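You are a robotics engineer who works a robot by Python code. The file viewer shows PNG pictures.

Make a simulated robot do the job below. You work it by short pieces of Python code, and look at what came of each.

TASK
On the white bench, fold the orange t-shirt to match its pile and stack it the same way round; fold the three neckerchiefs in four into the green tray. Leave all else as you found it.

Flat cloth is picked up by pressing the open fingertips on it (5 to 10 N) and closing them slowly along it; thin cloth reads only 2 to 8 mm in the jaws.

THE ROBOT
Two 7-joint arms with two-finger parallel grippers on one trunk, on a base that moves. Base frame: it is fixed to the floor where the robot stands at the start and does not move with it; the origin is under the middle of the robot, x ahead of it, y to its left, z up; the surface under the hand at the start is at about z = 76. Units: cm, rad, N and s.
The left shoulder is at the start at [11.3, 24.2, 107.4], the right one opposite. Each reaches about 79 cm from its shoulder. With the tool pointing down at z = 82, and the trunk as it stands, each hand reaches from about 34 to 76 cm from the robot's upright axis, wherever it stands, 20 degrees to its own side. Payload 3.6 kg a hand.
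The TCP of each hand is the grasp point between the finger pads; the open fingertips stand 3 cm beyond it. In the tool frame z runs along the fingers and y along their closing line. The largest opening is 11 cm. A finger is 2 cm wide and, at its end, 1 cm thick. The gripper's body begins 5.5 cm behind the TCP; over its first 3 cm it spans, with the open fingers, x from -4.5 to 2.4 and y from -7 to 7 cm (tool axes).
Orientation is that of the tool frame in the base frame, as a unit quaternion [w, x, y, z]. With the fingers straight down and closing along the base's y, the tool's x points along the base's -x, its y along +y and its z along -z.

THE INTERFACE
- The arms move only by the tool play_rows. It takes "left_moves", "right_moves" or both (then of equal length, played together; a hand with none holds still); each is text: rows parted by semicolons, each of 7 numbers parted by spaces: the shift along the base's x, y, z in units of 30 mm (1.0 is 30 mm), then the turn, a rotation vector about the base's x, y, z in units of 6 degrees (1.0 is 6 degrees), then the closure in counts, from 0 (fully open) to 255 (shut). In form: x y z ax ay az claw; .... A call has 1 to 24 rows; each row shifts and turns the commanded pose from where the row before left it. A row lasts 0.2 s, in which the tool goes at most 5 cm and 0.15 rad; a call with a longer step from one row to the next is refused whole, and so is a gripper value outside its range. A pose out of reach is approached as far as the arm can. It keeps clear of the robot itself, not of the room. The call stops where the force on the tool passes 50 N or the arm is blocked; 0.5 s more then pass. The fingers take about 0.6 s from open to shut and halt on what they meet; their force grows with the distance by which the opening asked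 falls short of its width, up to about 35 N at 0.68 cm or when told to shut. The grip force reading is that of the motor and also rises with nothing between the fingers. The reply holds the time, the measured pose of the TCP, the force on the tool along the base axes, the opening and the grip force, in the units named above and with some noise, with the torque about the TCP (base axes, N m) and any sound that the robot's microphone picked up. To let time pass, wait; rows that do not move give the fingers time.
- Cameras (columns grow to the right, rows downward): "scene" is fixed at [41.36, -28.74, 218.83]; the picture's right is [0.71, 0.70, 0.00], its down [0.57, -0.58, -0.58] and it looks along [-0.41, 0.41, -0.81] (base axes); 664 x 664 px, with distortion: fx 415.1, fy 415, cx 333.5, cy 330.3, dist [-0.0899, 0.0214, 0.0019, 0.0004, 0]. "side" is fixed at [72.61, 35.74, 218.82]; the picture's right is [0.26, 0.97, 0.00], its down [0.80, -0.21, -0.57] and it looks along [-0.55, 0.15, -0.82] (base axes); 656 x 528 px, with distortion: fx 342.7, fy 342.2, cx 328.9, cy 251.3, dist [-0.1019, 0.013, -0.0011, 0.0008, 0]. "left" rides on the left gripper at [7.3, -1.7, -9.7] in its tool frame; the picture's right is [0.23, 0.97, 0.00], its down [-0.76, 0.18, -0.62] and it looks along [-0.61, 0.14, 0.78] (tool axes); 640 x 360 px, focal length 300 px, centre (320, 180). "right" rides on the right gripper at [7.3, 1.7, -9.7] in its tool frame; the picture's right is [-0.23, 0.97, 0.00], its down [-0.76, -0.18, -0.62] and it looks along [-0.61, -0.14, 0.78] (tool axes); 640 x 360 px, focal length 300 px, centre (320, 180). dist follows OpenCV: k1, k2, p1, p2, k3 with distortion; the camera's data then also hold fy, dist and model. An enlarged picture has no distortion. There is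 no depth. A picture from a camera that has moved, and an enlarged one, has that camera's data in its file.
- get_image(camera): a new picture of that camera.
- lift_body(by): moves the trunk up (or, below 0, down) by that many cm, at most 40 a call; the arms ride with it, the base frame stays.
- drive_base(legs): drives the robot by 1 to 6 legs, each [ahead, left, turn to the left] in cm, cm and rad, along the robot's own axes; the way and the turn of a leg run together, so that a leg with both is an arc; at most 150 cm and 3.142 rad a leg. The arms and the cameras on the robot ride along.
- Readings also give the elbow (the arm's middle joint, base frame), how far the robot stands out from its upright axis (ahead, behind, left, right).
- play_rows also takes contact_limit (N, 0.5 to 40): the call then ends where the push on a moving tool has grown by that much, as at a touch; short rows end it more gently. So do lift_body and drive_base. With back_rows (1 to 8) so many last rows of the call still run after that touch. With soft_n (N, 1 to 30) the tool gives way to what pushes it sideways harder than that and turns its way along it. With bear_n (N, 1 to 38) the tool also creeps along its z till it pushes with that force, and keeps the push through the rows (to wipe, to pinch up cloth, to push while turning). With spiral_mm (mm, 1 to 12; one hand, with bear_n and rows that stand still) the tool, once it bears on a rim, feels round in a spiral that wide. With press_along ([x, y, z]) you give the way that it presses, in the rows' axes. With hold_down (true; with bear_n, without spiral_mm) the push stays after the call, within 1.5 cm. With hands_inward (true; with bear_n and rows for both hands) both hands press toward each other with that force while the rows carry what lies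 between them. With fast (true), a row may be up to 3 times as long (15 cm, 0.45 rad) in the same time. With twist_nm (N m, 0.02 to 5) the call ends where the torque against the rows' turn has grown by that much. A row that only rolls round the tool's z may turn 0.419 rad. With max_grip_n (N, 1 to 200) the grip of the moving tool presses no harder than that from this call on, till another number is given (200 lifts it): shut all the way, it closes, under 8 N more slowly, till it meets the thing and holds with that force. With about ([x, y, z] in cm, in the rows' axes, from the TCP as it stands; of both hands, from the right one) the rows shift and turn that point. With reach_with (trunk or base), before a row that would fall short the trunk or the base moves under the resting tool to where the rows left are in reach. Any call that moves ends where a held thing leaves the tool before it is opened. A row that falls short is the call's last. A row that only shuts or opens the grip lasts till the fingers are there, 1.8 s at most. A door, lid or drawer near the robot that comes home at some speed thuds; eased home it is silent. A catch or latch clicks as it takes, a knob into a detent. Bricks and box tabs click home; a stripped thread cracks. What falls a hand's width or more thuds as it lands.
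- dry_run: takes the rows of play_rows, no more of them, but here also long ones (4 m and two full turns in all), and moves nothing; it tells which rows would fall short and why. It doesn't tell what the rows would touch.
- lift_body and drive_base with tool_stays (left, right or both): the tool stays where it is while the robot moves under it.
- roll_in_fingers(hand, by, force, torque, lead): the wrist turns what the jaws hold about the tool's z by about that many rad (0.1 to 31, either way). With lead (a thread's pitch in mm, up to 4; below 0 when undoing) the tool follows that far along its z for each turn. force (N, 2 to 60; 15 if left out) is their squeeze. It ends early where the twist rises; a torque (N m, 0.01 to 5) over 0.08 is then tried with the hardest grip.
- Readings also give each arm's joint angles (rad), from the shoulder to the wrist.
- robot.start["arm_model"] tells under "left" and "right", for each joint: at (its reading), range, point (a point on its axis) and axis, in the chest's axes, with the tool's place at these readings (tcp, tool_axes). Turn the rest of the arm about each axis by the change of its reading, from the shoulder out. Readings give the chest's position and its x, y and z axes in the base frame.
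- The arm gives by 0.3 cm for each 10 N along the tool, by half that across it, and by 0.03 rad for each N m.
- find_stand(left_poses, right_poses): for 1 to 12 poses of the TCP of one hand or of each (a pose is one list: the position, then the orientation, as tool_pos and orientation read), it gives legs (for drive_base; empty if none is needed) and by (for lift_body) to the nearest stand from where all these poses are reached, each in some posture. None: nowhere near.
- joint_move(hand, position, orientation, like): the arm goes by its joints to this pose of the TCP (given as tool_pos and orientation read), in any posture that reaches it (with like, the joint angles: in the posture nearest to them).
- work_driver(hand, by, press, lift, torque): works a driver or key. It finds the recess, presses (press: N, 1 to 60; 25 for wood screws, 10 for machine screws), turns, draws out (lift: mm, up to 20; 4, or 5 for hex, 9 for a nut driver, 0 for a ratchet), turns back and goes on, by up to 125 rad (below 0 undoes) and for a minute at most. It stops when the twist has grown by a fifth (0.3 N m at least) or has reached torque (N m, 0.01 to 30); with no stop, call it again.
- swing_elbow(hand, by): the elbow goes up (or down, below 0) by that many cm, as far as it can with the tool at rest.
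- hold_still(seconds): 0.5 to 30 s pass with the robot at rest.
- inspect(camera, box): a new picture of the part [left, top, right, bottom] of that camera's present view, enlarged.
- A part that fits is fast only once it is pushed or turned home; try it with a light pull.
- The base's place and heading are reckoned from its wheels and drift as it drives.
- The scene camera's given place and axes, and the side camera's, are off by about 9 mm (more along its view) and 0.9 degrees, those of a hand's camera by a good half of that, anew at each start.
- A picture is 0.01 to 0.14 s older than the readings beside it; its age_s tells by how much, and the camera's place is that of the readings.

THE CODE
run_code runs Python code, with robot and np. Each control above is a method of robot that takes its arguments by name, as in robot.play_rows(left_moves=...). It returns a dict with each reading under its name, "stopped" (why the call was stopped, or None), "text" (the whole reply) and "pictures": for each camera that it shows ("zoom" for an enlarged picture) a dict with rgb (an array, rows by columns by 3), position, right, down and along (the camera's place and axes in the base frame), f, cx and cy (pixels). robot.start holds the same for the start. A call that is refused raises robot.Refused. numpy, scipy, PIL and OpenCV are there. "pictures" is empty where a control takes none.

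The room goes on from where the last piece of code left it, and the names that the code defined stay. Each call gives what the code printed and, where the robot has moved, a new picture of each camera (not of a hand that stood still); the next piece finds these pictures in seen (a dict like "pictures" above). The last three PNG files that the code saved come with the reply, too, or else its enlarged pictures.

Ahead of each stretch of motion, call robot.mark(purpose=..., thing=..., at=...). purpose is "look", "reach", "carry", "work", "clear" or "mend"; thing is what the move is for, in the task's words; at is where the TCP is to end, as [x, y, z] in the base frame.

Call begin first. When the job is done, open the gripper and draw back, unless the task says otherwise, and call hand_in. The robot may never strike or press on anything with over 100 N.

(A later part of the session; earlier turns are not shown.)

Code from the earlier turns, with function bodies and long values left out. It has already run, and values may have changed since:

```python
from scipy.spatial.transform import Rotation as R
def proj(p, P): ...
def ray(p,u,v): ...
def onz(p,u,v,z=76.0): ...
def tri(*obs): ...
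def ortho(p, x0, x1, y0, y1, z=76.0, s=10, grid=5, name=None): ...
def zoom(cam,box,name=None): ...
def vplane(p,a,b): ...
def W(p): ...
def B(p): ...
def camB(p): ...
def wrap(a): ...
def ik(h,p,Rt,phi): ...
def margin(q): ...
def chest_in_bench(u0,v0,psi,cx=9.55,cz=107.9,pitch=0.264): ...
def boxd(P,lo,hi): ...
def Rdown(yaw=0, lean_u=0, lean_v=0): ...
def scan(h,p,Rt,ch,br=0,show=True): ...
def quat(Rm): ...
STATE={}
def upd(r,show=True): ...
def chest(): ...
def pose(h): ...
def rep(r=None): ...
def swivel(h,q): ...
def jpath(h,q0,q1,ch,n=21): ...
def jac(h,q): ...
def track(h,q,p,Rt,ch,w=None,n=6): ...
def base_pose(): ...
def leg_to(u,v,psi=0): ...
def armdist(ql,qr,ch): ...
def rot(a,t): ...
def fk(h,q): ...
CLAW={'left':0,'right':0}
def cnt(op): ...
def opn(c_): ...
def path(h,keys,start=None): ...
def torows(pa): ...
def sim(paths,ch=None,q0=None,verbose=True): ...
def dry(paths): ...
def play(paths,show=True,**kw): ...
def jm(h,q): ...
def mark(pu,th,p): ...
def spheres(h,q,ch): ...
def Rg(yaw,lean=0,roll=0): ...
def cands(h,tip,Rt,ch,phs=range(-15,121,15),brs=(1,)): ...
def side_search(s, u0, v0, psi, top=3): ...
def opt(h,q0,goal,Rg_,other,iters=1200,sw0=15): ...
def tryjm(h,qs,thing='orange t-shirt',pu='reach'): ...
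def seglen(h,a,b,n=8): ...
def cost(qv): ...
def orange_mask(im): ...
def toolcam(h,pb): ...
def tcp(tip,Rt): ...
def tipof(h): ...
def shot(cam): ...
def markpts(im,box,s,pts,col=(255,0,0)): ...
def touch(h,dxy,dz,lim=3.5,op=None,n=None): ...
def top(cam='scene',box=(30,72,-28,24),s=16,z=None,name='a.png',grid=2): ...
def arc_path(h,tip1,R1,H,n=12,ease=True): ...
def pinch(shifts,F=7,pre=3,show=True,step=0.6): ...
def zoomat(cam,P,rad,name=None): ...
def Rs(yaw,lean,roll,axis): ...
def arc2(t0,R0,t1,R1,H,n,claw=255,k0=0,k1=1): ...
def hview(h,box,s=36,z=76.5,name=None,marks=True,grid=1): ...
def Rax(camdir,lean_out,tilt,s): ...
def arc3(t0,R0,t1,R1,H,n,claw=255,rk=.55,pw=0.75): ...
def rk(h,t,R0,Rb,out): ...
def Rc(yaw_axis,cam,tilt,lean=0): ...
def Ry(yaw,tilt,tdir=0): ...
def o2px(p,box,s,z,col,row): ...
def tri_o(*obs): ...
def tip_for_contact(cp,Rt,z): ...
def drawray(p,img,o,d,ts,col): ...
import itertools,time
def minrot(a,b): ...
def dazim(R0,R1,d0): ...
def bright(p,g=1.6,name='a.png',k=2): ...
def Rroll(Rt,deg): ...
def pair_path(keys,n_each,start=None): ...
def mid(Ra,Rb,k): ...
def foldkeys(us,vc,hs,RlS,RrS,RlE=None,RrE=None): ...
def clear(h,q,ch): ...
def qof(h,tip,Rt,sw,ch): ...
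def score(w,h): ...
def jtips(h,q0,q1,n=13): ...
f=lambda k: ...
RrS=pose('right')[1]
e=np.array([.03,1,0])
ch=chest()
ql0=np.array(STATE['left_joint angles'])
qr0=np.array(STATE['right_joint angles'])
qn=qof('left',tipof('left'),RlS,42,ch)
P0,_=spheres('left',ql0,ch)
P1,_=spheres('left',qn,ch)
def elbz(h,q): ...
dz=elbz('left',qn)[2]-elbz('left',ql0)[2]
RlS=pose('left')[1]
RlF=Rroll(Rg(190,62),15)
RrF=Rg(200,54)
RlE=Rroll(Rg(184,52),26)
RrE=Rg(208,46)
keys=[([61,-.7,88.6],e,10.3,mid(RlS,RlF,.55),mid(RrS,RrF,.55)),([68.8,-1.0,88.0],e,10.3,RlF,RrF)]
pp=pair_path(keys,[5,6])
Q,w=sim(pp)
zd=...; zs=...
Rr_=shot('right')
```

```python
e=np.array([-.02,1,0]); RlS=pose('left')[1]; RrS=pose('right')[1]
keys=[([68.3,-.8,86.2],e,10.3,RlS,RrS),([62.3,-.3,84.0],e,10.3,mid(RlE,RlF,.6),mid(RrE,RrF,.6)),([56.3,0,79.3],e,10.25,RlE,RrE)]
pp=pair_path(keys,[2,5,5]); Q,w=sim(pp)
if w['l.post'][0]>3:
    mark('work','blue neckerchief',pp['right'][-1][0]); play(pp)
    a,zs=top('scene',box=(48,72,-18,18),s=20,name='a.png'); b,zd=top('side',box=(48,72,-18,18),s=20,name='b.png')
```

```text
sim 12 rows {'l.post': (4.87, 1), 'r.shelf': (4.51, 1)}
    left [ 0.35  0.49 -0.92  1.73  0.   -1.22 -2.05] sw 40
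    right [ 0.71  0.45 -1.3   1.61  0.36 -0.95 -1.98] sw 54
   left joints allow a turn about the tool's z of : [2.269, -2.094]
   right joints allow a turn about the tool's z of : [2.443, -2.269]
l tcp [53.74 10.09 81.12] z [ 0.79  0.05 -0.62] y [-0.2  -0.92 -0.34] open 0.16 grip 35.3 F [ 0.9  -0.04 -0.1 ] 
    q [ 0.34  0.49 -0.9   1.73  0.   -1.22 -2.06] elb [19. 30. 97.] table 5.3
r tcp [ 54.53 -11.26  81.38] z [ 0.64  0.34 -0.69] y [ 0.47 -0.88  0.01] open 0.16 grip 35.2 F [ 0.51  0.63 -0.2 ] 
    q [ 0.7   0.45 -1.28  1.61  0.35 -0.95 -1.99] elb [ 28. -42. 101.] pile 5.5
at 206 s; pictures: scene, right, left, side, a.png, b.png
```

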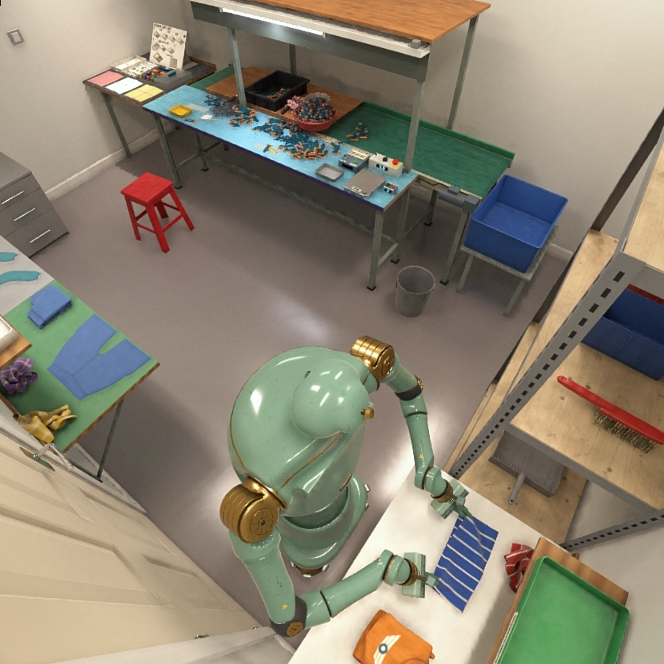

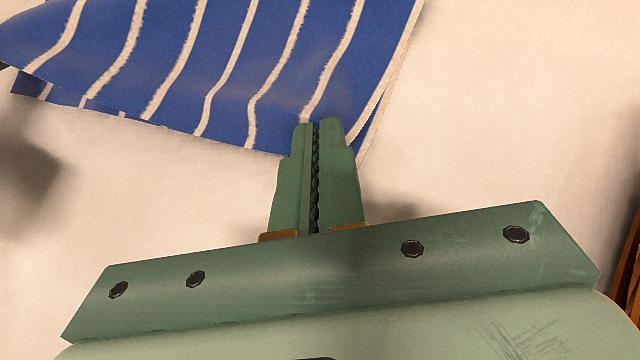

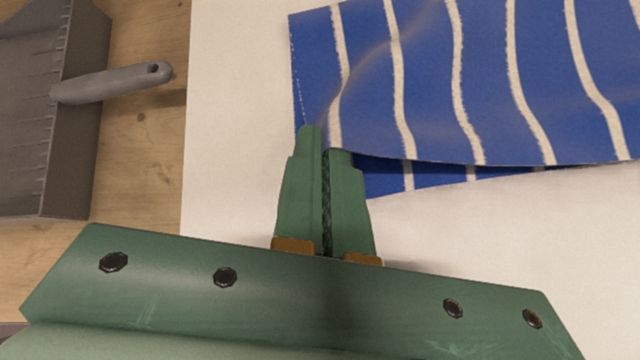

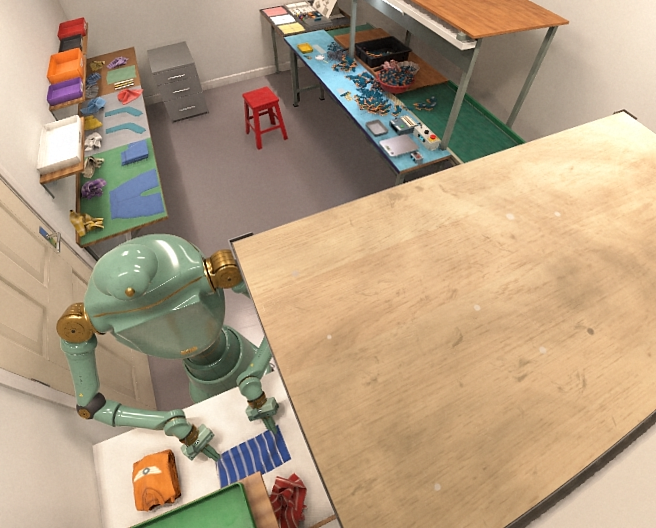

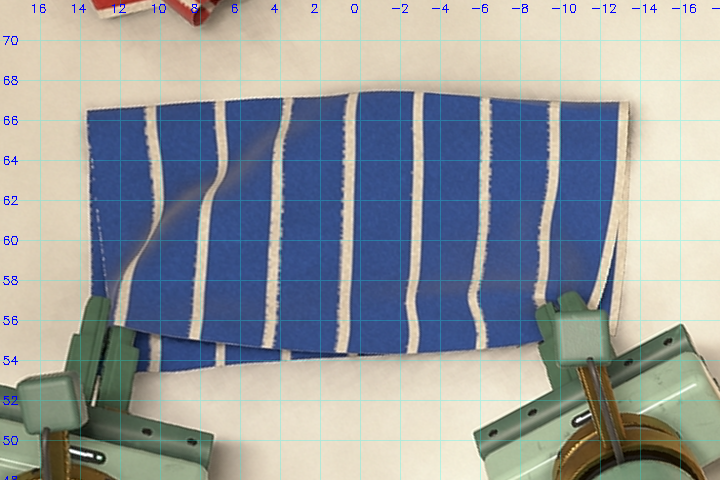

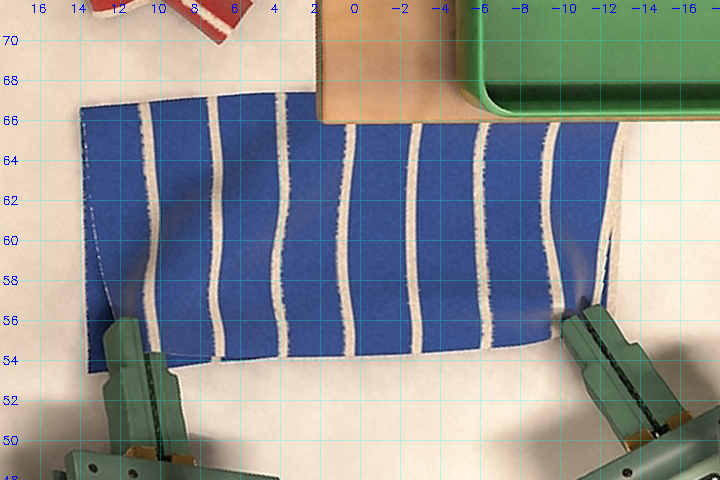

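```python
pl_,Rl=pose('left'); pr_,Rr=pose('right')
a1=pl_+[-.7,0,-.9]; b1=pr_+[0,0,-1.3]
pl=path('left',[(3,a1,None,None),(2,None,None,1.8),(1,None,None,1.8),(3,a1+[-3.0,.6,.5],None,None),(3,a1+[-7,1,6],None,3)])
pr=path('right',[(3,b1,None,None),(2,None,None,2.3),(1,None,None,2.3),(3,b1+[-2.2,-1.2,1.5],None,None),(3,b1+[-6,-1,8],None,3)])
Q,w=sim({'left':pl,'right':pr})
mark('work','blue neckerchief',b1); play({'left':pl[:4],'right':pr[:4]},show=False)
mark('clear','blue neckerchief',pr[-1][0]); play({'left':pl[3:],'right':pr[3:]})
a,zs=top('scene',box=(48,72,-18,18),s=20,name='a.png'); b,zd=top('side',box=(48,72,-18,18),s=20,name='b.png')
```

```text
sim 12 rows {'l.table': (4.4, 3), 'r.wall': (4.49, 12), 'r.pile': (4.31, 9)}
    left [ 0.14  0.6  -0.85  2.12  0.04 -1.45 -2.02] sw 34
    right [ 0.63  0.57 -1.23  2.02  0.44 -1.28 -1.88] sw 50
   left joints allow a turn about the tool's z of : [2.443, -2.094]
   right joints allow a turn about the tool's z of : [2.618, -2.443]
l tcp [46.05 11.08 86.29] z [ 0.79  0.05 -0.62] y [-0.21 -0.92 -0.34] open 3.04 grip 0.1 F [ 0.72  0.09 -0.3 ] 
    q [ 0.15  0.61 -0.85  2.12  0.04 -1.45 -2.02] elb [14. 33. 98.] post 5.6
r tcp [ 48.59 -12.29  88.06] z [ 0.64  0.34 -0.69] y [ 0.47 -0.88  0.  ] open 3.1 grip 0.1 F [ 0.44  0.23 -0.1 ] 
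    q [ 0.64  0.58 -1.24  2.02  0.45 -1.28 -1.88] elb [ 26. -46. 102.] wall 4.4
at 210 s; pictures: scene, right, left, side, a.png, b.png
```

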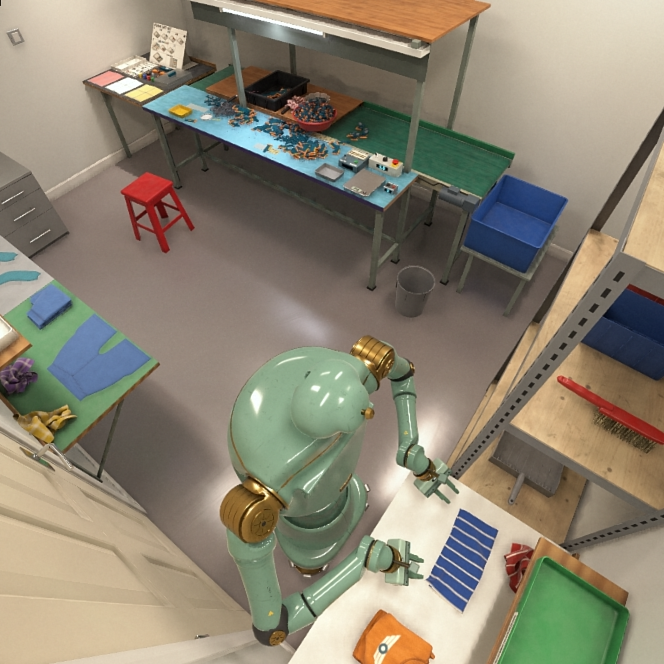

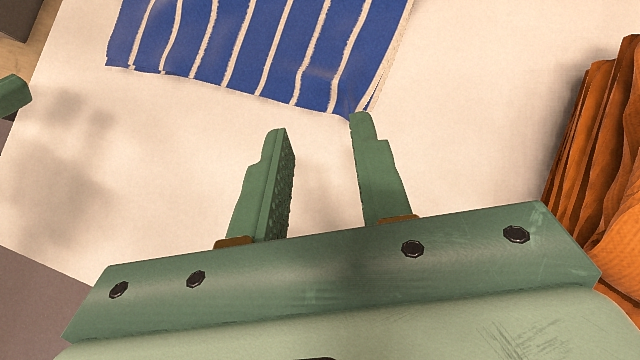

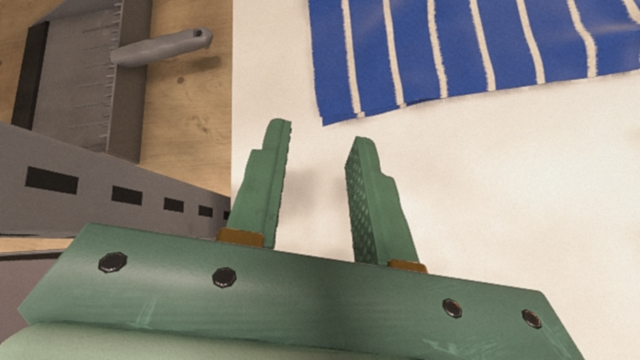

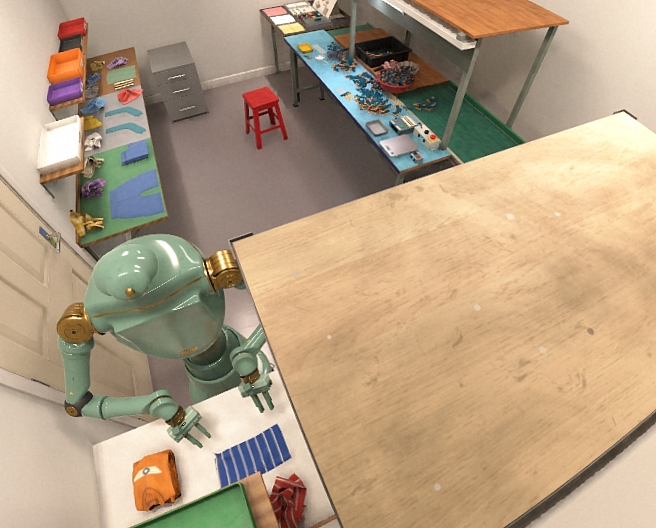

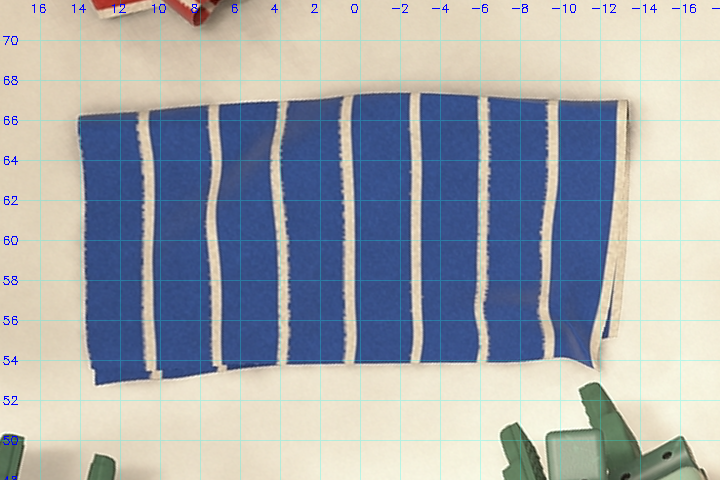

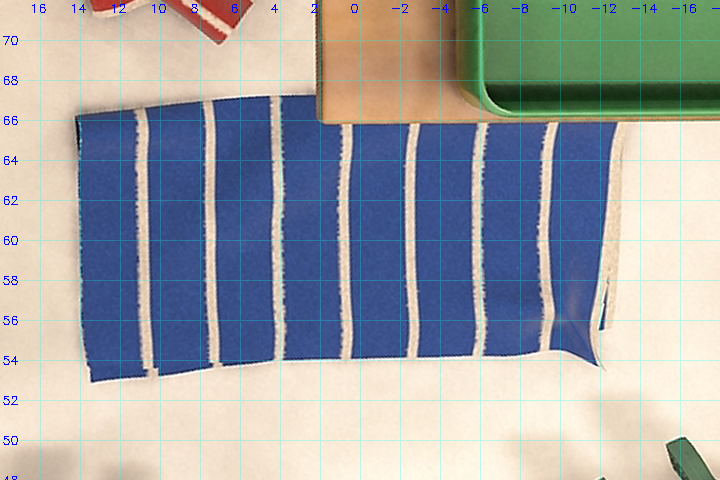

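```python
zs=zoomat('scene',[79,-12,112],22); bright(zs,1.0,'a.png',2); zd=zoomat('side',[74,-12,112],22); bright(zd,1.0,'b.png',2)
print(zs['rgb'].shape,zd['rgb'].shape)
```

```text
(664, 664, 3) (527, 656, 3)
at 210 s; pictures: a.png, b.png
```

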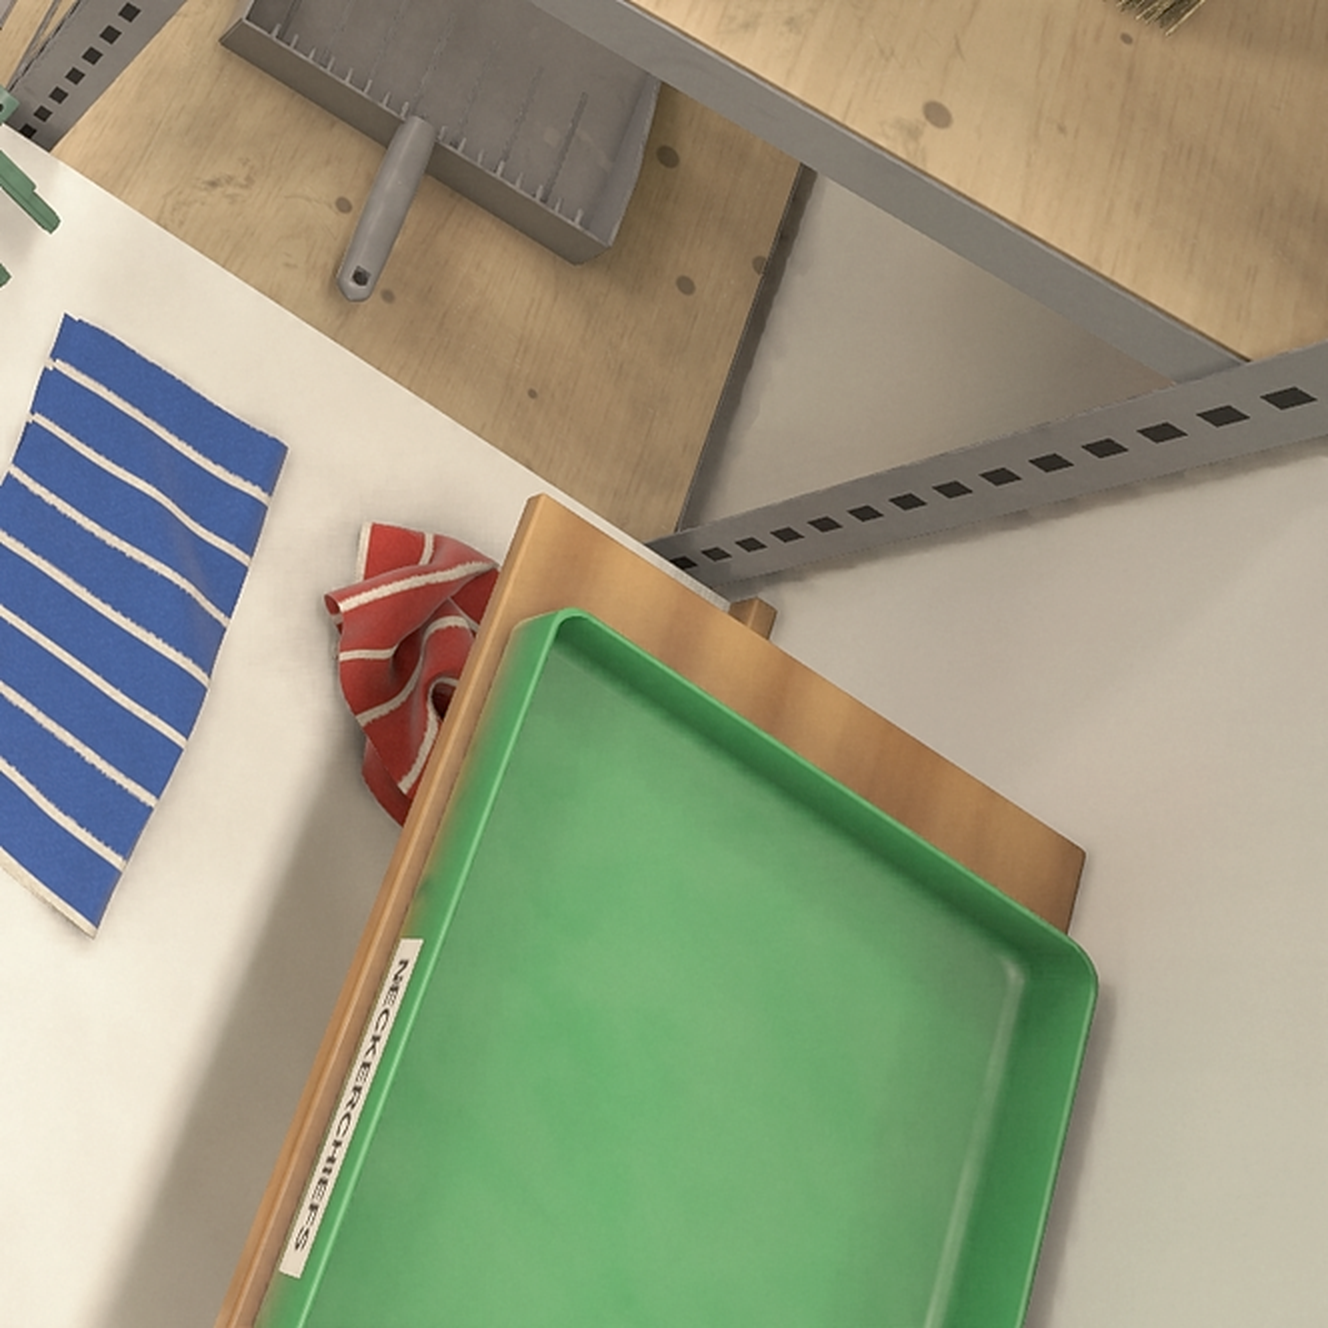

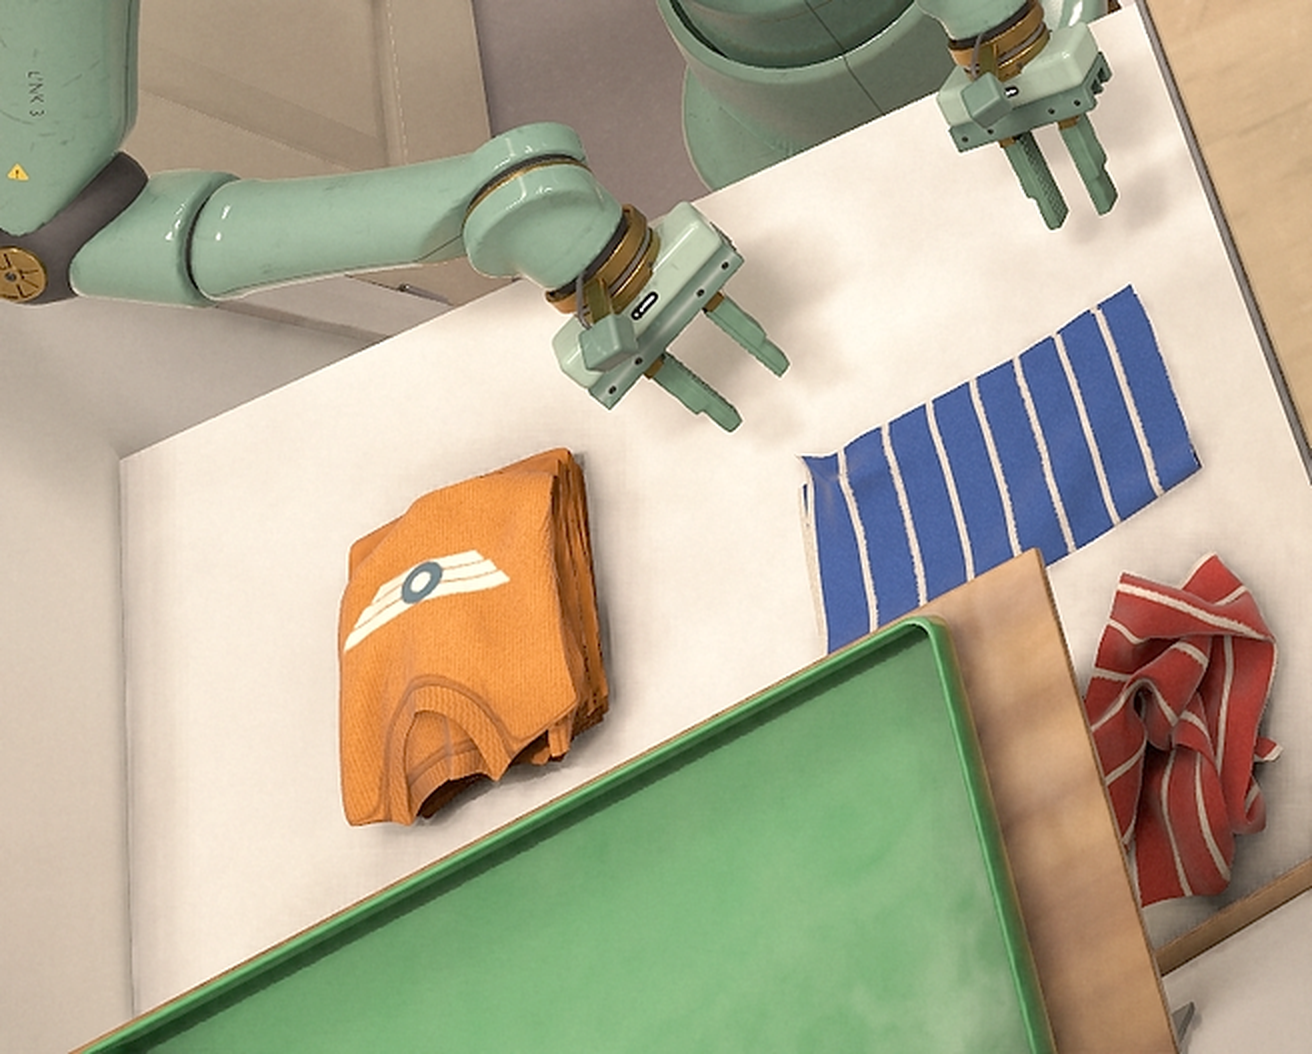

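```python
print('shelf corner',tri((zs,541/2,494/2),(zd,1036/2,548/2)))
print('rim corner',tri((zs,568/2,611/2),(zd,925/2,618/2)))
for z_ in(112.5,113.5,114.5):
    print(z_,'scene front',[onz(zs,a/2,b/2,z_).round(1) for a,b in[(551,640),(440,930),(303,1320)]],'left',[onz(zs,a/2,b/2,z_).round(1) for a,b in[(600,620),(1065,935)]],'back',[onz(zs,a/2,b/2,z_).round(1) for a,b in[(1097,1000),(1026,1320)]])
    print('   side front',[onz(zd,a/2,b/2,z_).round(1) for a,b in[(890,630),(500,840),(100,1050)]],'left',[onz(zd,a/2,b/2,z_).round(1) for a,b in[(940,660),(1030,1045)]])
print('floor back-left',[onz(zs,1012/2,972/2,z_).round(1) for z_ in(109,110)],'floor back',[onz(zs,935/2,1320/2,z_).round(1) for z_ in(109,110)], 'floor left',[onz(zs,620/2,690/2,z_).round(1) for z_ in(109,110)])
print('label',[onz(zs,a/2,b/2,112.5).round(1) for a,b in[(422,940),(300,1276)]])
print('shelf back corner',onz(zs,1085/2,853/2,109))
```

```text
shelf corner (array([ 68.72,   7.14, 109.8 ]), [0.11, 0.11])
rim corner (array([ 69.64,   1.84, 114.37]), [0.14, 0.14])
112.5 scene front [array([ 70.1,   1. , 112.5]), array([ 69.9, -11. , 112.5]), array([ 70. , -24.7, 112.5])] left [array([ 71.5,   2.9, 112.5]), array([ 89.3,   2.8, 112.5])] back [array([ 90.8,   1.3, 112.5]), array([ 90.7,  -9.9, 112.5])]
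   side front [array([ 69.1,  -0.3, 112.5]), array([ 69.5, -19.6, 112.5]), array([ 69.6, -37.4, 112.5])] left [array([ 71.4,   1.8, 112.5]), array([ 87. ,   1.7, 112.5])]
113.5 scene front [array([ 69.8,   0.7, 113.5]), array([ 69.6, -11.2, 113.5]), array([ 69.7, -24.8, 113.5])] left [array([ 71.2,   2.5, 113.5]), array([ 88.8,   2.4, 113.5])] back [array([ 90.3,   1. , 113.5]), array([ 90.2, -10.1, 113.5])]
   side front [array([ 69.2,  -0. , 113.5]), array([ 69.6, -19.2, 113.5]), array([ 69.7, -36.8, 113.5])] left [array([ 71.4,   2. , 113.5]), array([ 86.9,   1.9, 113.5])]
114.5 scene front [array([ 69.5,   0.3, 114.5]), array([ 69.3, -11.4, 114.5]), array([ 69.4, -24.9, 114.5])] left [array([ 70.9,   2.1, 114.5]), array([ 88.3,   2. , 114.5])] back [array([ 89.7,   0.6, 114.5]), array([ 89.7, -10.3, 114.5])]
   side front [array([ 69.3,   0.2, 114.5]), array([ 69.6, -18.8, 114.5]), array([ 69.8, -36.2, 114.5])] left [array([ 71.5,   2.2, 114.5]), array([ 86.8,   2.1, 114.5])]
floor back-left [array([ 89.7,   1.5, 109. ]), array([ 89.2,   1.2, 110. ])] floor back [array([ 89.8, -11. , 109. ]), array([ 89.3, -11.2, 110. ])] floor left [array([ 74.2,   2.1, 109. ]), array([ 73.8,   1.7, 110. ])]
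label [array([ 69.5, -11.7, 112.5]), array([ 69.5, -23.7, 112.5])]
shelf back corner [ 91.12   7.33 109.  ]
at 210 s; pictures: none, as the robot has not moved
```

```python
ch=chest(); res=[]
print(Rg(0,35)[:,2],Rg(0,35)[:,0])
for ll,lr,ufar,unear in itertools.product([10,14,18],[30,36,42],[64.7],[55.9]):
    Rl=Rg(180,ll); Rr=Rg(0,lr)
    tl=tip_for_contact([ufar,-.6],Rl,76.5); tr=tip_for_contact([unear,.35],Rr,76.5)
    cl=cands('left',tl,Rl,ch,phs=range(0,91,15)); cr=cands('right',tr,Rr,ch,phs=range(0,76,15))
    for a in cl:
        for b in cr:
            ad=armdist(a[1],b[1],ch); res.append((round(min(a[2],b[2],ad+2),1),ll,lr,a[0],b[0],round(ad,1),round(a[2],1),a[3],round(b[2],1),b[3],a[1][3].round(2)))
res.sort(key=lambda r:(-r[0],-r[5]))
for r_ in res[:14]: print(r_)
```

```text
[ 0.57  0.   -0.82] [-0.82  0.   -0.57]
(np.float64(4.0), 14, 36, 75, 75, np.float64(3.3), np.float64(5.2), 'post', np.float64(4.0), 'torso', np.float64(0.59))
(np.float64(4.0), 14, 36, 90, 75, np.float64(3.3), np.float64(5.0), 'post', np.float64(4.0), 'torso', np.float64(0.59))
(np.float64(4.0), 14, 36, 60, 75, np.float64(2.5), np.float64(5.5), 'torso', np.float64(4.0), 'torso', np.float64(0.59))
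(np.float64(3.8), 14, 42, 60, 75, np.float64(4.4), np.float64(5.5), 'torso', np.float64(3.8), 'torso', np.float64(0.59))
(np.float64(3.8), 14, 42, 75, 75, np.float64(4.4), np.float64(5.2), 'post', np.float64(3.8), 'torso', np.float64(0.59))
(np.float64(3.8), 14, 42, 90, 75, np.float64(4.4), np.float64(5.0), 'post', np.float64(3.8), 'torso', np.float64(0.59))
(np.float64(3.8), 18, 42, 60, 75, np.float64(3.7), np.float64(4.5), 'post', np.float64(3.8), 'torso', np.float64(0.74))
(np.float64(3.8), 14, 42, 45, 75, np.float64(3.3), np.float64(4.9), 'torso', np.float64(3.8), 'torso', np.float64(0.59))
(np.float64(3.8), 18, 42, 45, 75, np.float64(2.6), np.float64(5.4), 'torso', np.float64(3.8), 'torso', np.float64(0.74))
(np.float64(3.8), 14, 42, 30, 75, np.float64(1.9), np.float64(4.1), 'torso', np.float64(3.8), 'torso', np.float64(0.59))
(np.float64(3.8), 14, 30, 90, 75, np.float64(1.8), np.float64(5.0), 'post', np.float64(4.0), 'torso', np.float64(0.59))
(np.float64(3.8), 18, 36, 60, 75, np.float64(1.8), np.float64(4.5), 'post', np.float64(4.0), 'torso', np.float64(0.74))
(np.float64(3.7), 18, 42, 75, 75, np.float64(3.7), np.float64(3.7), 'post', np.float64(3.8), 'torso', np.float64(0.74))
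(np.float64(3.7), 18, 36, 75, 75, np.float64(2.6), np.float64(3.7), 'post', np.float64(4.0), 'torso', np.float64(0.74))
at 210 s; pictures: none, as the robot has not moved
```

```python
print(np.abs(Rc(-90,1,0,16)-Rg(180,16)).max(),np.abs(Rc(-90,-1,0,40)-Rg(0,40)).max())
_clear1=clear
def clear(h,q,ch):
    d=_clear1(h,q,ch); P,r=spheres(h,q,ch)
    d['shelf']=min((boxd(P,[68.4,-57,106],[92,7.4,109.9])-r).min(),(boxd(P,[69.2,-38,109],[90,2.4,114.5])-r).min()); d['back']=(91-P[:,0]-r).min(); return d
def ev(a): return [np.cos(np.radians(a+90)),np.sin(np.radians(a+90)),0]
def K(c,a,tilt,ll,lr,hs=4.4): return (c,ev(a),hs,Rc(a,1,tilt,ll),Rc(a,-1,tilt,lr))
Rl=Rg(180,16); Rr=Rg(0,40); tl=tip_for_contact([64.7,-.6],Rl,76.5); tr=tip_for_contact([55.9,.35],Rr,76.5); print(tl,tr)
def carrykeys(vc,c0):
    return [K([c0[0]-2.5,c0[1],87],-85,0,14,38),K([54,-2,97],-45,10,6,30),K([54,vc,110],-8,35,-2,22),K([59,vc,127],0,62,-6,16),K([74,vc,128.5],0,68,-6,16),K([86,vc,126],0,70,-6,16),K([85.5,vc,121.5],0,62,-6,16),K([76.5,vc,112.3],0,32,-6,16)],[4,6,7,6,4,4,2,6]
for sl,sr in[(45,70),(60,70),(75,70)]:
    keys,ns=carrykeys(-5.2,(tl+tr)/2); pp=pair_path(keys,ns,start=(tl,tr,Rl,Rr))
    Q,w=sim(pp,q0={'left':qof('left',tl,Rl,sl,ch),'right':qof('right',tr,Rr,sr,ch)})
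print(np.cumsum(ns))
```

```text
2.425573228257939e-16 3.9359389436709925e-17
[65.66 -0.6  76.78] [56.67  0.35 77.14]
sim 39 rows {'l.post': (-2.5, 27), 'l.rackshelf': (-2.22, 28), 'l.shelf': (0.39, 5), 'l.camarm': (-1.71, 20), 'r.shelf': (1.64, 38), 'r.torso': (4.89, 1), 'r.camarm': (3.3, 22), 'arms': (2.48, 1)}
    left [ 1.48  0.02 -0.81  0.87  1.2  -1.76 -0.46] sw 43
    right [ 1.71  0.14 -1.43  0.87  1.73 -1.3  -0.53] sw 81
sim 39 rows {'l.post': (-3.97, 11), 'l.rackshelf': (-3.22, 25), 'l.shelf': (0.39, 5), 'l.camarm': (-0.35, 21), 'r.shelf': (1.64, 38), 'r.torso': (4.89, 1), 'r.camarm': (3.3, 22), 'arms': (2.91, 39)}
    left [ 1.57  0.08 -1.05  0.87  1.38 -1.65 -0.42] sw 58
    right [ 1.71  0.14 -1.43  0.87  1.73 -1.3  -0.53] sw 81
sim 39 rows {'l.post': (-5.0, 11), 'l.rackshelf': (-4.28, 26), 'l.shelf': (0.39, 5), 'l.camarm': (1.64, 22), 'r.shelf': (1.64, 38), 'r.torso': (4.89, 1), 'r.camarm': (3.3, 22), 'arms': (2.91, 39)}
    left [ 1.68  0.12 -1.33  0.87  1.57 -1.51 -0.41] sw 75
    right [ 1.71  0.14 -1.43  0.87  1.73 -1.3  -0.53] sw 81
[ 4 10 17 23 27 31 33 39]
at 210 s; pictures: none, as the robot has not moved
```

```python
import time
LIM={'post':3.5,'rackshelf':3.5,'wall':3.5,'shelf':2.5,'table':2.0,'torso':1.5,'camarm':3.6,'pile':3.0,'back':2.,'jl':.15,'q4':.4}
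def cost(w,armlim=2.5):
    c=0
    for k,(v,i) in w.items():
        kk=k.split('.')[-1]
        if k=='arms': c+=max(0,armlim-v)**2*2
        elif kk in LIM:
            d=max(0,LIM[kk]-v)*(20 if kk in('jl','q4') else 1); c+=d*d
    return c
def cma(f,x0,sig,iters=12,pop=14,seed=0,tmax=50):
    rg=np.random.default_rng(seed); m=np.array(x0,float); s=np.array(sig,float); best=(f(m),m.copy()); t0=time.time()
    for it in range(iters):
        X=m+s*rg.standard_normal((pop,len(m))); F=np.array([f(x) for x in X]); o=np.argsort(F)[:max(3,pop//4)]
        if F[o[0]]<best[0]: best=(F[o[0]],X[o[0]].copy())
        wt=np.log(len(o)+.5)-np.log(np.arange(1,len(o)+1)); wt/=wt.sum(); mn=wt@X[o]; s=0.82*s+0.18*np.sqrt(wt@(X[o]-m)**2)*.9; m=mn
        if time.time()-t0>tmax: break
    return best,m,s
t0=time.time(); Q,w=sim(pp,q0={'left':qof('left',tl,Rl,sl,ch),'right':qof('right',tr,Rr,sr,ch)},verbose=False); print(time.time()-t0)
print(chest()[0],chest_in_bench(5.35,-7,0,3.67,124.95,.098)[0],base_pose())
# static check of the tray poses with free swivels, for several stands
def pairbest(key,ch,pl=range(-15,91,15),pr=range(-15,91,15)):
    c,e,hs,Rl_,Rr_=key; c=np.array(c,float); e=np.array(e,float); best=(-99,)
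    def cs(h,t,Rt,phs):
        out=[]
        for ph in phs:
            q=qof(h,t,Rt,ph,ch)
            if q is None or margin(q)<.12 or q[3]<.55: continue
            d=clear(h,q,ch); s={k:v-LIM[k] for k,v in d.items()}; k=min(s,key=s.get); out.append((ph,q,s[k],k))
        return out
    for a in cs('left',c+e*hs,Rl_,pl):
        for b in cs('right',c-e*hs,Rr_,pr):
            ad=armdist(a[1],b[1],ch)-2.5; s=min(a[2],b[2],ad)
            if s>best[0]: best=(round(s,1),a[0],b[0],round(a[2],1),a[3],round(b[2],1),b[3],round(ad,1))
    return best
for u0,v0 in[(5.35,-7),(9,-7),(9,-12),(12,-14)]:
    ch_=chest_in_bench(u0,v0,0,3.67,124.95,.098); print(u0,v0)
    for key in[K([60,-5.2,127],0,80,-14,14),K([86,-5.2,125],0,75,-12,12),K([76.5,-5.2,112.5],0,28,-8,14)]:
        print('   ',key[0],pairbest(key,ch_))
```

```text
0.16388368606567383
[  8.78  -6.92 124.93] [  9.02  -7.   124.95] (np.float64(5.351136337576153), np.float64(-6.994357718666673), np.float64(-0.002824961931483988))
5.35 -7
    [60, -5.2, 127] (np.float64(0.4), 15, 15, np.float64(0.4), 'camarm', np.float64(0.4), 'camarm', np.float64(1.8))
    [86, -5.2, 125] (np.float64(0.9), 0, 0, np.float64(3.6), 'post', np.float64(3.2), 'torso', np.float64(0.9))
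    [76.5, -5.2, 112.5] (np.float64(-0.0), 0, 0, np.float64(0.2), 'shelf', np.float64(-0.0), 'shelf', np.float64(0.4))
9 -7
    [60, -5.2, 127] (np.float64(-0.0), 15, 15, np.float64(0.0), 'camarm', np.float64(-0.0), 'camarm', np.float64(1.8))
    [86, -5.2, 125] (np.float64(0.9), 0, 0, np.float64(3.0), 'post', np.float64(2.8), 'torso', np.float64(0.9))
    [76.5, -5.2, 112.5] (np.float64(-0.0), 0, 0, np.float64(0.2), 'camarm', np.float64(-0.0), 'shelf', np.float64(0.5))
9 -12
    [60, -5.2, 127] (-99,)
    [86, -5.2, 125] (np.float64(0.9), -15, 15, np.float64(2.7), 'torso', np.float64(2.7), 'camarm', np.float64(0.9))
    [76.5, -5.2, 112.5] (np.float64(-0.0), 0, 15, np.float64(0.2), 'shelf', np.float64(-0.0), 'shelf', np.float64(0.4))
12 -14
    [60, -5.2, 127] (-99,)
    [86, -5.2, 125] (np.float64(0.9), -15, 15, np.float64(2.4), 'torso', np.float64(2.2), 'camarm', np.float64(0.9))
    [76.5, -5.2, 112.5] (np.float64(-0.1), 0, 90, np.float64(-0.1), 'camarm', np.float64(-0.0), 'shelf', np.float64(0.5))
at 210 s; pictures: none, as the robot has not moved
```

```python
c0=(tl+tr)/2
def ph1(x):
    sl,sr,du1,a1,ll1,lr1,u2,v2,z2,t2,ll2,lr2=x
    return [K([c0[0]+du1,c0[1],86.5],a1,0,ll1,lr1),K([(c0[0]+du1+u2)/2-1,(c0[1]+v2)/2,(86.5+z2)/2+1],(a1)/2,t2*.35,(ll1+ll2)/2,(lr1+lr2)/2),K([u2,v2,z2],0,t2,ll2,lr2)],[4,5,6]
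def ph2(x):
    u3,t3,ll3,lr3,t5,ll5,lr5,t7,ll7,lr7=x; vc=-5.3
    return [K([u3,vc,126.5],0,t3,ll3,lr3),K([73,vc,128.3],0,(t3+t5)/2,ll5,lr5),K([86,vc,125.5],0,t5,ll5,lr5),K([85.5,vc,121.5],0,t5-10,ll5,lr5),K([76.5,vc,112.6],0,t7,ll7,lr7)],[7,4,4,2,6]
def full(x,verbose=False):
    k1,n1=ph1(x[:12]); k2,n2=ph2(x[12:]); pp=pair_path(k1+k2,n1+n2,start=(tl,tr,Rl,Rr))
    q0={'left':qof('left',tl,Rl,x[0],ch),'right':qof('right',tr,Rr,x[1],ch)}
    Q,w=sim(pp,q0=q0,verbose=verbose)
    reg=.002*((x[10]+5)**2+(x[14]+5)**2+(x[17]+5)**2+(x[20]+5)**2)*.3+max(0,x[12]-61.5)**2+max(0,x[6]-60)**2+max(0,x[3]+70)**2*.05+max(0,-6.5-x[2])**2
    return cost(w)+reg
x0=[30,50,-5,-80,14,38,56,-4,100,35,-6,20, 60,80,-14,14,75,-12,12,28,-8,14]
sig=[10,10,1,4,3,3,2,3,4,10,4,4, 1,5,4,4,5,3,3,3,3,3]
b,m,s=cma(full,x0,sig,iters=18,pop=16,tmax=50); print(b[0],b[1].round(1)); full(b[1],True)
```

```text
0.03483944960219755 [ 39.8  68.3  -4.4 -81.7  22.2  50.1  57.6   0.4  89.   54.8 -10.2  20.9  60.2  80.5 -10.3  15.6  77.2  -6.2  15.5  26.5  -6.1  16.6]
sim 38 rows {'l.post': (3.54, 7), 'l.shelf': (2.92, 37), 'l.torso': (1.52, 20), 'l.camarm': (4.47, 38), 'l.step': (-2.69, 19), 'l.turn': (-0.01, 5), 'r.shelf': (2.59, 38), 'r.camarm': (4.52, 22), 'r.step': (-2.69, 19), 'r.turn': (-0.01, 5), 'arms': (2.81, 1)}
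    left [ 1.48 -0.24 -0.16  0.64  0.69 -1.89 -0.68] sw 4
    right [ 1.94  0.02 -2.08  0.65  2.47 -1.13 -0.79] sw 119
at 210 s; pictures: none, as the robot has not moved
```

```python
def auto_n(keys,start,vmax=3.6,wmax=.105,nmin=2):
    tl_,tr_,Rl_,Rr_=start; prev=(tl_,tr_,Rl_,Rr_); ns=[]
    for c,e,hs,A_,B_ in keys:
        c=np.array(c,float); e=np.array(e,float)/np.linalg.norm(e); cur=(c+e*hs,c-e*hs,A_,B_)
        d=max(np.linalg.norm(cur[i]-prev[i]) for i in(0,1)); a=max(R.from_matrix(cur[i]@prev[i].T).magnitude() for i in(2,3))
        ns.append(max(nmin,int(np.ceil(max(d/vmax,a/wmax))))); prev=cur
    return ns
def ph1(x):
    sl,sr,du1,a1,ll1,lr1,u2,v2,z2,t2,ll2,lr2=x
    return [K([c0[0]+du1,c0[1],86.5],a1,0,ll1,lr1),K([(c0[0]+du1+u2)/2-1,(c0[1]+v2)/2,(86.5+z2)/2+1],(a1)/2,t2*.35,(ll1+ll2)/2,(lr1+lr2)/2),K([u2,v2,z2],0,t2,ll2,lr2)]
def full(x,verbose=False,ret=False):
    keys=ph1(x[:12])+ph2(x[12:])[0]; ns=auto_n(keys,(tl,tr,Rl,Rr)); pp=pair_path(keys,ns,start=(tl,tr,Rl,Rr))
    q0={'left':qof('left',tl,Rl,x[0],ch),'right':qof('right',tr,Rr,x[1],ch)}
    Q,w=sim(pp,q0=q0,verbose=verbose)
    if ret: return keys,ns,pp,w
    reg=.002*((x[10]+5)**2+(x[14]+5)**2+(x[17]+5)**2+(x[20]+5)**2)*.3+max(0,x[12]-61)**2+max(0,x[6]-60)**2+max(0,x[3]+70)**2*.05+max(0,-6-x[2])**2+max(0,100-x[8])**2*.1+max(0,x[5]-43)**2*.05+.0004*max(0,swivel('right',Q['right'])-70)**2
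    return cost(w)+reg
x0=b[1].copy(); x0[8]=101; x0[5]=42; x0[1]=55
b,m,s=cma(full,x0,np.array(sig)*.7,iters=16,pop=16,tmax=55); print(b[0],b[1].round(1)); keys,ns,pp,w=full(b[1],True,True); print(ns); XB=b[1]
```

```text
0.4452410738402986 [ 40.6  56.5  -5.7 -82.7  23.7  42.6  57.1  -0.4 100.6  71.2 -12.6  21.4  60.5  74.8 -19.7  13.8  73.   -8.7  16.   28.5  -3.2  17.2]
sim 46 rows {'l.post': (3.42, 12), 'l.rackshelf': (4.61, 38), 'l.shelf': (2.77, 46), 'l.torso': (2.71, 28), 'l.camarm': (4.33, 46), 'r.shelf': (2.32, 46), 'r.torso': (4.35, 1), 'r.camarm': (3.52, 28), 'arms': (2.49, 1)}
    left [ 1.45 -0.24 -0.21  0.7   0.67 -1.9  -0.64] sw 6
    right [ 1.81  0.1  -1.65  0.75  2.01 -1.25 -0.65] sw 94
[4, 8, 10, 8, 4, 4, 2, 6]
at 210 s; pictures: none, as the robot has not moved
```

```python
ql0=np.array(STATE['left_joint angles']); qr0=np.array(STATE['right_joint angles']); up=np.array([0,0,3.0])
qlh=qof('left',tl+up,Rl,41,ch); qrh=qof('right',tr+up,Rr,57,ch); print(qlh,qrh)
print(jpath('left',ql0,qlh,ch)); print(jpath('right',qr0,qrh,ch))
S_=np.linspace(0,1,21)
print('left first',min(armdist(ql0+(qlh-ql0)*s,qr0,ch) for s in S_),min(armdist(qlh,qr0+(qrh-qr0)*s,ch) for s in S_))
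print('right first',min(armdist(ql0,qr0+(qrh-qr0)*s,ch) for s in S_),min(armdist(ql0+(qlh-ql0)*s,qrh,ch) for s in S_))
print(jtips('right',qr0,qrh,7).round(1)); print(jtips('left',ql0,qlh,7).round(1))
pl=path('left',[(5,tcp(tl+[-6,4,7],mid(pose('left')[1],Rl,.6)),mid(pose('left')[1],Rl,.6),3.0),(4,tcp(tl+up,Rl),Rl,3.0)]); sim({'left':pl});
```

```text
[ 0.98  0.01 -0.97  0.83  0.95 -1.48 -2.02] [ 0.98 -0.05 -1.61  1.22  0.64 -1.52  2.  ]
(np.float64(5.3), np.float64(79.2), {'post': 3.6, 'rackshelf': 13.7, 'wall': 47.9, 'shelf': 5.0, 'table': 6.0, 'torso': 5.8, 'camarm': 8.7, 'pile': 18.6, 'back': 19.3})
(np.float64(2.2), np.float64(82.0), {'post': 14.9, 'rackshelf': 28.2, 'wall': 4.4, 'shelf': 18.5, 'table': 6.9, 'torso': 4.1, 'camarm': 4.0, 'pile': 7.2, 'back': 37.0})
left first 8.985521638996635 1.7795209305238222
right first 1.3331813001335289 -4.741710653697865
[[ 50.5 -11.3  86. ]
 [ 51.4  -9.   83.7]
 [ 52.2  -6.8  81.8]
 [ 53.1  -4.7  80.5]
 [ 54.1  -2.8  79.8]
 [ 55.3  -1.2  79.6]
 [ 56.7   0.3  80.2]]
[[48.3 11.2 84.4]
 [52.  10.1 80.7]
 [55.5  8.6 78.1]
 [58.6  6.6 76.8]
 [61.4  4.3 76.7]
 [63.8  1.9 77.8]
 [65.6 -0.6 79.9]]
sim 9 rows {'l.shelf': (4.95, 9), 'l.torso': (3.67, 9)}
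    left [ 0.87 -0.11 -0.59  0.82  0.65 -1.55 -2.17] sw 17
at 210 s; pictures: none, as the robot has not moved
```

```python
tlh=tl+[-2,1,8]; trh=tr+[-2,-4,5.5]
for sl,sr in[(44,55),(48,60)]:
    qlh=qof('left',tlh,Rl,sl,ch); qrh=qof('right',trh,Rr,sr,ch)
    print(jpath('left',ql0,qlh,ch),jtips('left',ql0,qlh)[:,2].min()); print(jpath('right',qr0,qrh,ch),jtips('right',qr0,qrh)[:,2].min())
    print('left first',min(armdist(ql0+(qlh-ql0)*s,qr0,ch) for s in S_),min(armdist(qlh,qr0+(qrh-qr0)*s,ch) for s in S_))
    pl=path('left',[(4,tcp(tl+[0,0,2],Rl),Rl,3.)],start=(tcp(tlh,Rl),Rl,CLAW['left'])); pr=path('right',[(4,tcp(tr+[0,0,2],Rr),Rr,3.)],start=(tcp(trh,Rr),Rr,CLAW['right']))
    sim({'left':pl,'right':pr},q0={'left':qlh,'right':qrh})
```

```text
(np.float64(4.8), np.float64(82.5), {'post': 1.7, 'rackshelf': 12.8, 'wall': 48.9, 'shelf': 3.1, 'table': 8.7, 'torso': 6.7, 'camarm': 8.1, 'pile': 21.0, 'back': 21.4}) 80.02862574321259
(np.float64(1.4), np.float64(84.6), {'post': 18.9, 'rackshelf': 29.4, 'wall': 4.4, 'shelf': 18.6, 'table': 9.2, 'torso': 6.6, 'camarm': 3.7, 'pile': 7.2, 'back': 38.4}) 82.29718139897685
left first 9.720574855542617 4.7492424528925365
sim 4 rows {'l.post': (2.72, 1), 'l.shelf': (4.65, 1), 'r.torso': (3.72, 4), 'arms': (2.15, 4)}
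    left [ 1.    0.   -1.04  0.78  0.98 -1.41 -2.04] sw 45
    right [ 0.96 -0.07 -1.61  1.18  0.6  -1.48  1.98] sw 56
(np.float64(4.8), np.float64(82.3), {'post': 1.2, 'rackshelf': 11.9, 'wall': 48.9, 'shelf': 3.1, 'table': 8.6, 'torso': 6.7, 'camarm': 8.0, 'pile': 21.0, 'back': 21.4}) 79.7944302640249
(np.float64(1.6), np.float64(84.6), {'post': 18.9, 'rackshelf': 29.4, 'wall': 4.4, 'shelf': 18.7, 'table': 9.2, 'torso': 7.0, 'camarm': 3.7, 'pile': 7.2, 'back': 38.6}) 82.20830371748096
left first 9.47994812408625 4.749241401139464
sim 4 rows {'l.post': (2.25, 1), 'l.shelf': (4.65, 1), 'r.torso': (3.99, 4), 'arms': (2.47, 4)}
    left [ 1.02  0.01 -1.1   0.78  1.02 -1.39 -2.02] sw 48
    right [ 1.   -0.07 -1.68  1.18  0.65 -1.47  2.03] sw 61
at 210 s; pictures: none, as the robot has not moved
```

```python
for off in([-1,-2,7],[-1,-4,7],[0,-3,6]):
  for sl in(32,40):
    tlh=tl+off; qlh=qof('left',tlh,Rl,sl,ch)
    if qlh is None: continue
    jp=jpath('left',ql0,qlh,ch); print(off,sl,qlh[3].round(2),{k:jp[2][k] for k in('post','shelf','torso')},jtips('left',ql0,qlh)[:,2].min().round(1),round(min(armdist(qlh,qr0+(qrh-qr0)*s,ch) for s in S_),1))
    pl=path('left',[(4,tcp(tl+[0,0,2],Rl),Rl,3.)],start=(tcp(tlh,Rl),Rl,CLAW['left'])); pr=path('right',[(4,tcp(tr+[0,0,2],Rr),Rr,3.)],start=(tcp(trh,Rr),Rr,CLAW['right']))
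    sim({'left':pl,'right':pr},q0={'left':qlh,'right':qrh})
```

```text
[-1, -2, 7] 32 1.0 {'post': 4.6, 'shelf': 4.1, 'torso': 5.3} 79.7 3.9
sim 4 rows {'l.shelf': (4.62, 1), 'r.torso': (3.99, 4), 'arms': (1.26, 4)}
    left [ 0.95 -0.03 -0.88  0.78  0.86 -1.45 -2.08] sw 35
    right [ 1.   -0.07 -1.68  1.18  0.65 -1.47  2.03] sw 61
[-1, -2, 7] 40 1.0 {'post': 3.7, 'shelf': 4.1, 'torso': 6.1} 79.1 4.7
sim 4 rows {'l.shelf': (4.62, 1), 'r.torso': (3.99, 4), 'arms': (1.93, 4)}
    left [ 0.99 -0.01 -1.    0.78  0.95 -1.42 -2.05] sw 43
    right [ 1.   -0.07 -1.68  1.18  0.65 -1.47  2.03] sw 61
[-1, -4, 7] 32 0.93 {'post': 5.2, 'shelf': 4.1, 'torso': 4.7} 79.4 2.7
sim 4 rows {'l.shelf': (4.62, 1), 'l.torso': (4.79, 1), 'r.torso': (3.99, 4), 'arms': (1.33, 4)}
    left [ 0.96 -0.03 -0.9   0.78  0.87 -1.45 -2.08] sw 36
    right [ 1.   -0.07 -1.68  1.18  0.65 -1.47  2.03] sw 61
[-1, -4, 7] 40 0.93 {'post': 4.5, 'shelf': 4.1, 'torso': 5.4} 78.8 3.7
sim 4 rows {'l.shelf': (4.62, 1), 'r.torso': (3.99, 4), 'arms': (2.01, 4)}
    left [ 0.99 -0.   -1.02  0.78  0.96 -1.42 -2.04] sw 43
    right [ 1.   -0.07 -1.68  1.18  0.65 -1.47  2.03] sw 61
[0, -3, 6] 32 0.85 {'post': 4.9, 'shelf': 3.9, 'torso': 4.7} 78.8 3.1
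sim 4 rows {'l.shelf': (4.11, 1), 'l.torso': (4.74, 1), 'r.torso': (3.99, 4), 'arms': (1.2, 4)}
    left [ 0.95 -0.03 -0.88  0.78  0.86 -1.45 -2.09] sw 35
    right [ 1.   -0.07 -1.68  1.18  0.65 -1.47  2.03] sw 61
[0, -3, 6] 40 0.85 {'post': 4.3, 'shelf': 3.9, 'torso': 5.3} 78.1 4.1
sim 4 rows {'l.shelf': (4.11, 1), 'r.torso': (3.99, 4), 'arms': (1.92, 4)}
    left [ 0.99 -0.01 -1.    0.78  0.95 -1.42 -2.05] sw 42
    right [ 1.   -0.07 -1.68  1.18  0.65 -1.47  2.03] sw 61
at 210 s; pictures: none, as the robot has not moved
```

```python
tlh=tl+[-1.5,-2.5,7.5]; qlh=qof('left',tlh,Rl,39,ch); print(jpath('left',ql0,qlh,ch),jtips('left',ql0,qlh)[:,2].min())
r=tryjm('left',[qlh],thing='blue neckerchief',pu='reach')
if r:
    qrh=qof('right',trh,Rr,60,ch); qq=np.array(STATE['left_joint angles']); print(min(armdist(qq,qr0+(qrh-qr0)*s,ch) for s in S_))
    r=tryjm('right',[qrh],thing='blue neckerchief',pu='reach')
    print(swivel('left',np.array(STATE['left_joint angles'])),swivel('right',np.array(STATE['right_joint angles'])))
    box=(50,70,-12,12); hview('left',box,s=30,z=76.6,name='a.png'); hview('right',box,s=30,z=76.6,name='b.png')
```

```text
(np.float64(5.3), np.float64(82.0), {'post': 4.0, 'rackshelf': 13.5, 'wall': 45.4, 'shelf': 3.6, 'table': 8.2, 'torso': 6.0, 'camarm': 8.2, 'pile': 17.6, 'back': 20.8}) 79.49985915953607
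l tcp [63.33 -3.08 87.23] z [ 0.28  0.   -0.96] y [ 0. -1.  0.] open 3.04 grip 0.1 F [ 0.39 -0.06 -0.2 ] 
    q [ 0.98  0.02 -0.96  1.03  1.02 -1.7  -1.85] elb [ 36.  16. 106.] shelf 3.5
r tcp [ 48.59 -12.26  88.04] z [ 0.64  0.34 -0.69] y [ 0.47 -0.88  0.  ] open 3.1 grip 0.1 F [ 0.36  0.35 -0.1 ] 
    q [ 0.64  0.57 -1.24  2.01  0.44 -1.27 -1.88] elb [ 26. -46. 102.] wall 4.5
accepted [ 0.98  0.02 -0.96  1.03  1.02 -1.7  -1.85] 212.3
4.191328000708927
l tcp [63.33 -3.06 87.18] z [ 0.28 -0.   -0.96] y [ 0. -1.  0.] open 3.04 grip 0.1 F [ 0.48 -0.18 -0.3 ] 
    q [ 0.98  0.02 -0.96  1.03  1.02 -1.7  -1.85] elb [ 36.  16. 106.] shelf 3.6
r tcp [52.73 -3.76 85.14] z [ 0.65 -0.   -0.76] y [0. 1. 0.] open 3.1 grip 0.2 F [0.56 0.32 0.2 ] 
    q [ 0.95  0.11 -1.55  1.52  0.67 -1.7   2.04] elb [ 34. -32. 104.] torso 6.5
accepted [ 1.01  0.11 -1.63  1.52  0.72 -1.68  2.1 ] 216.6
39.068748637398095 54.345741511940766
at 217 s; pictures: scene, right, left, side, a.png, b.png
```

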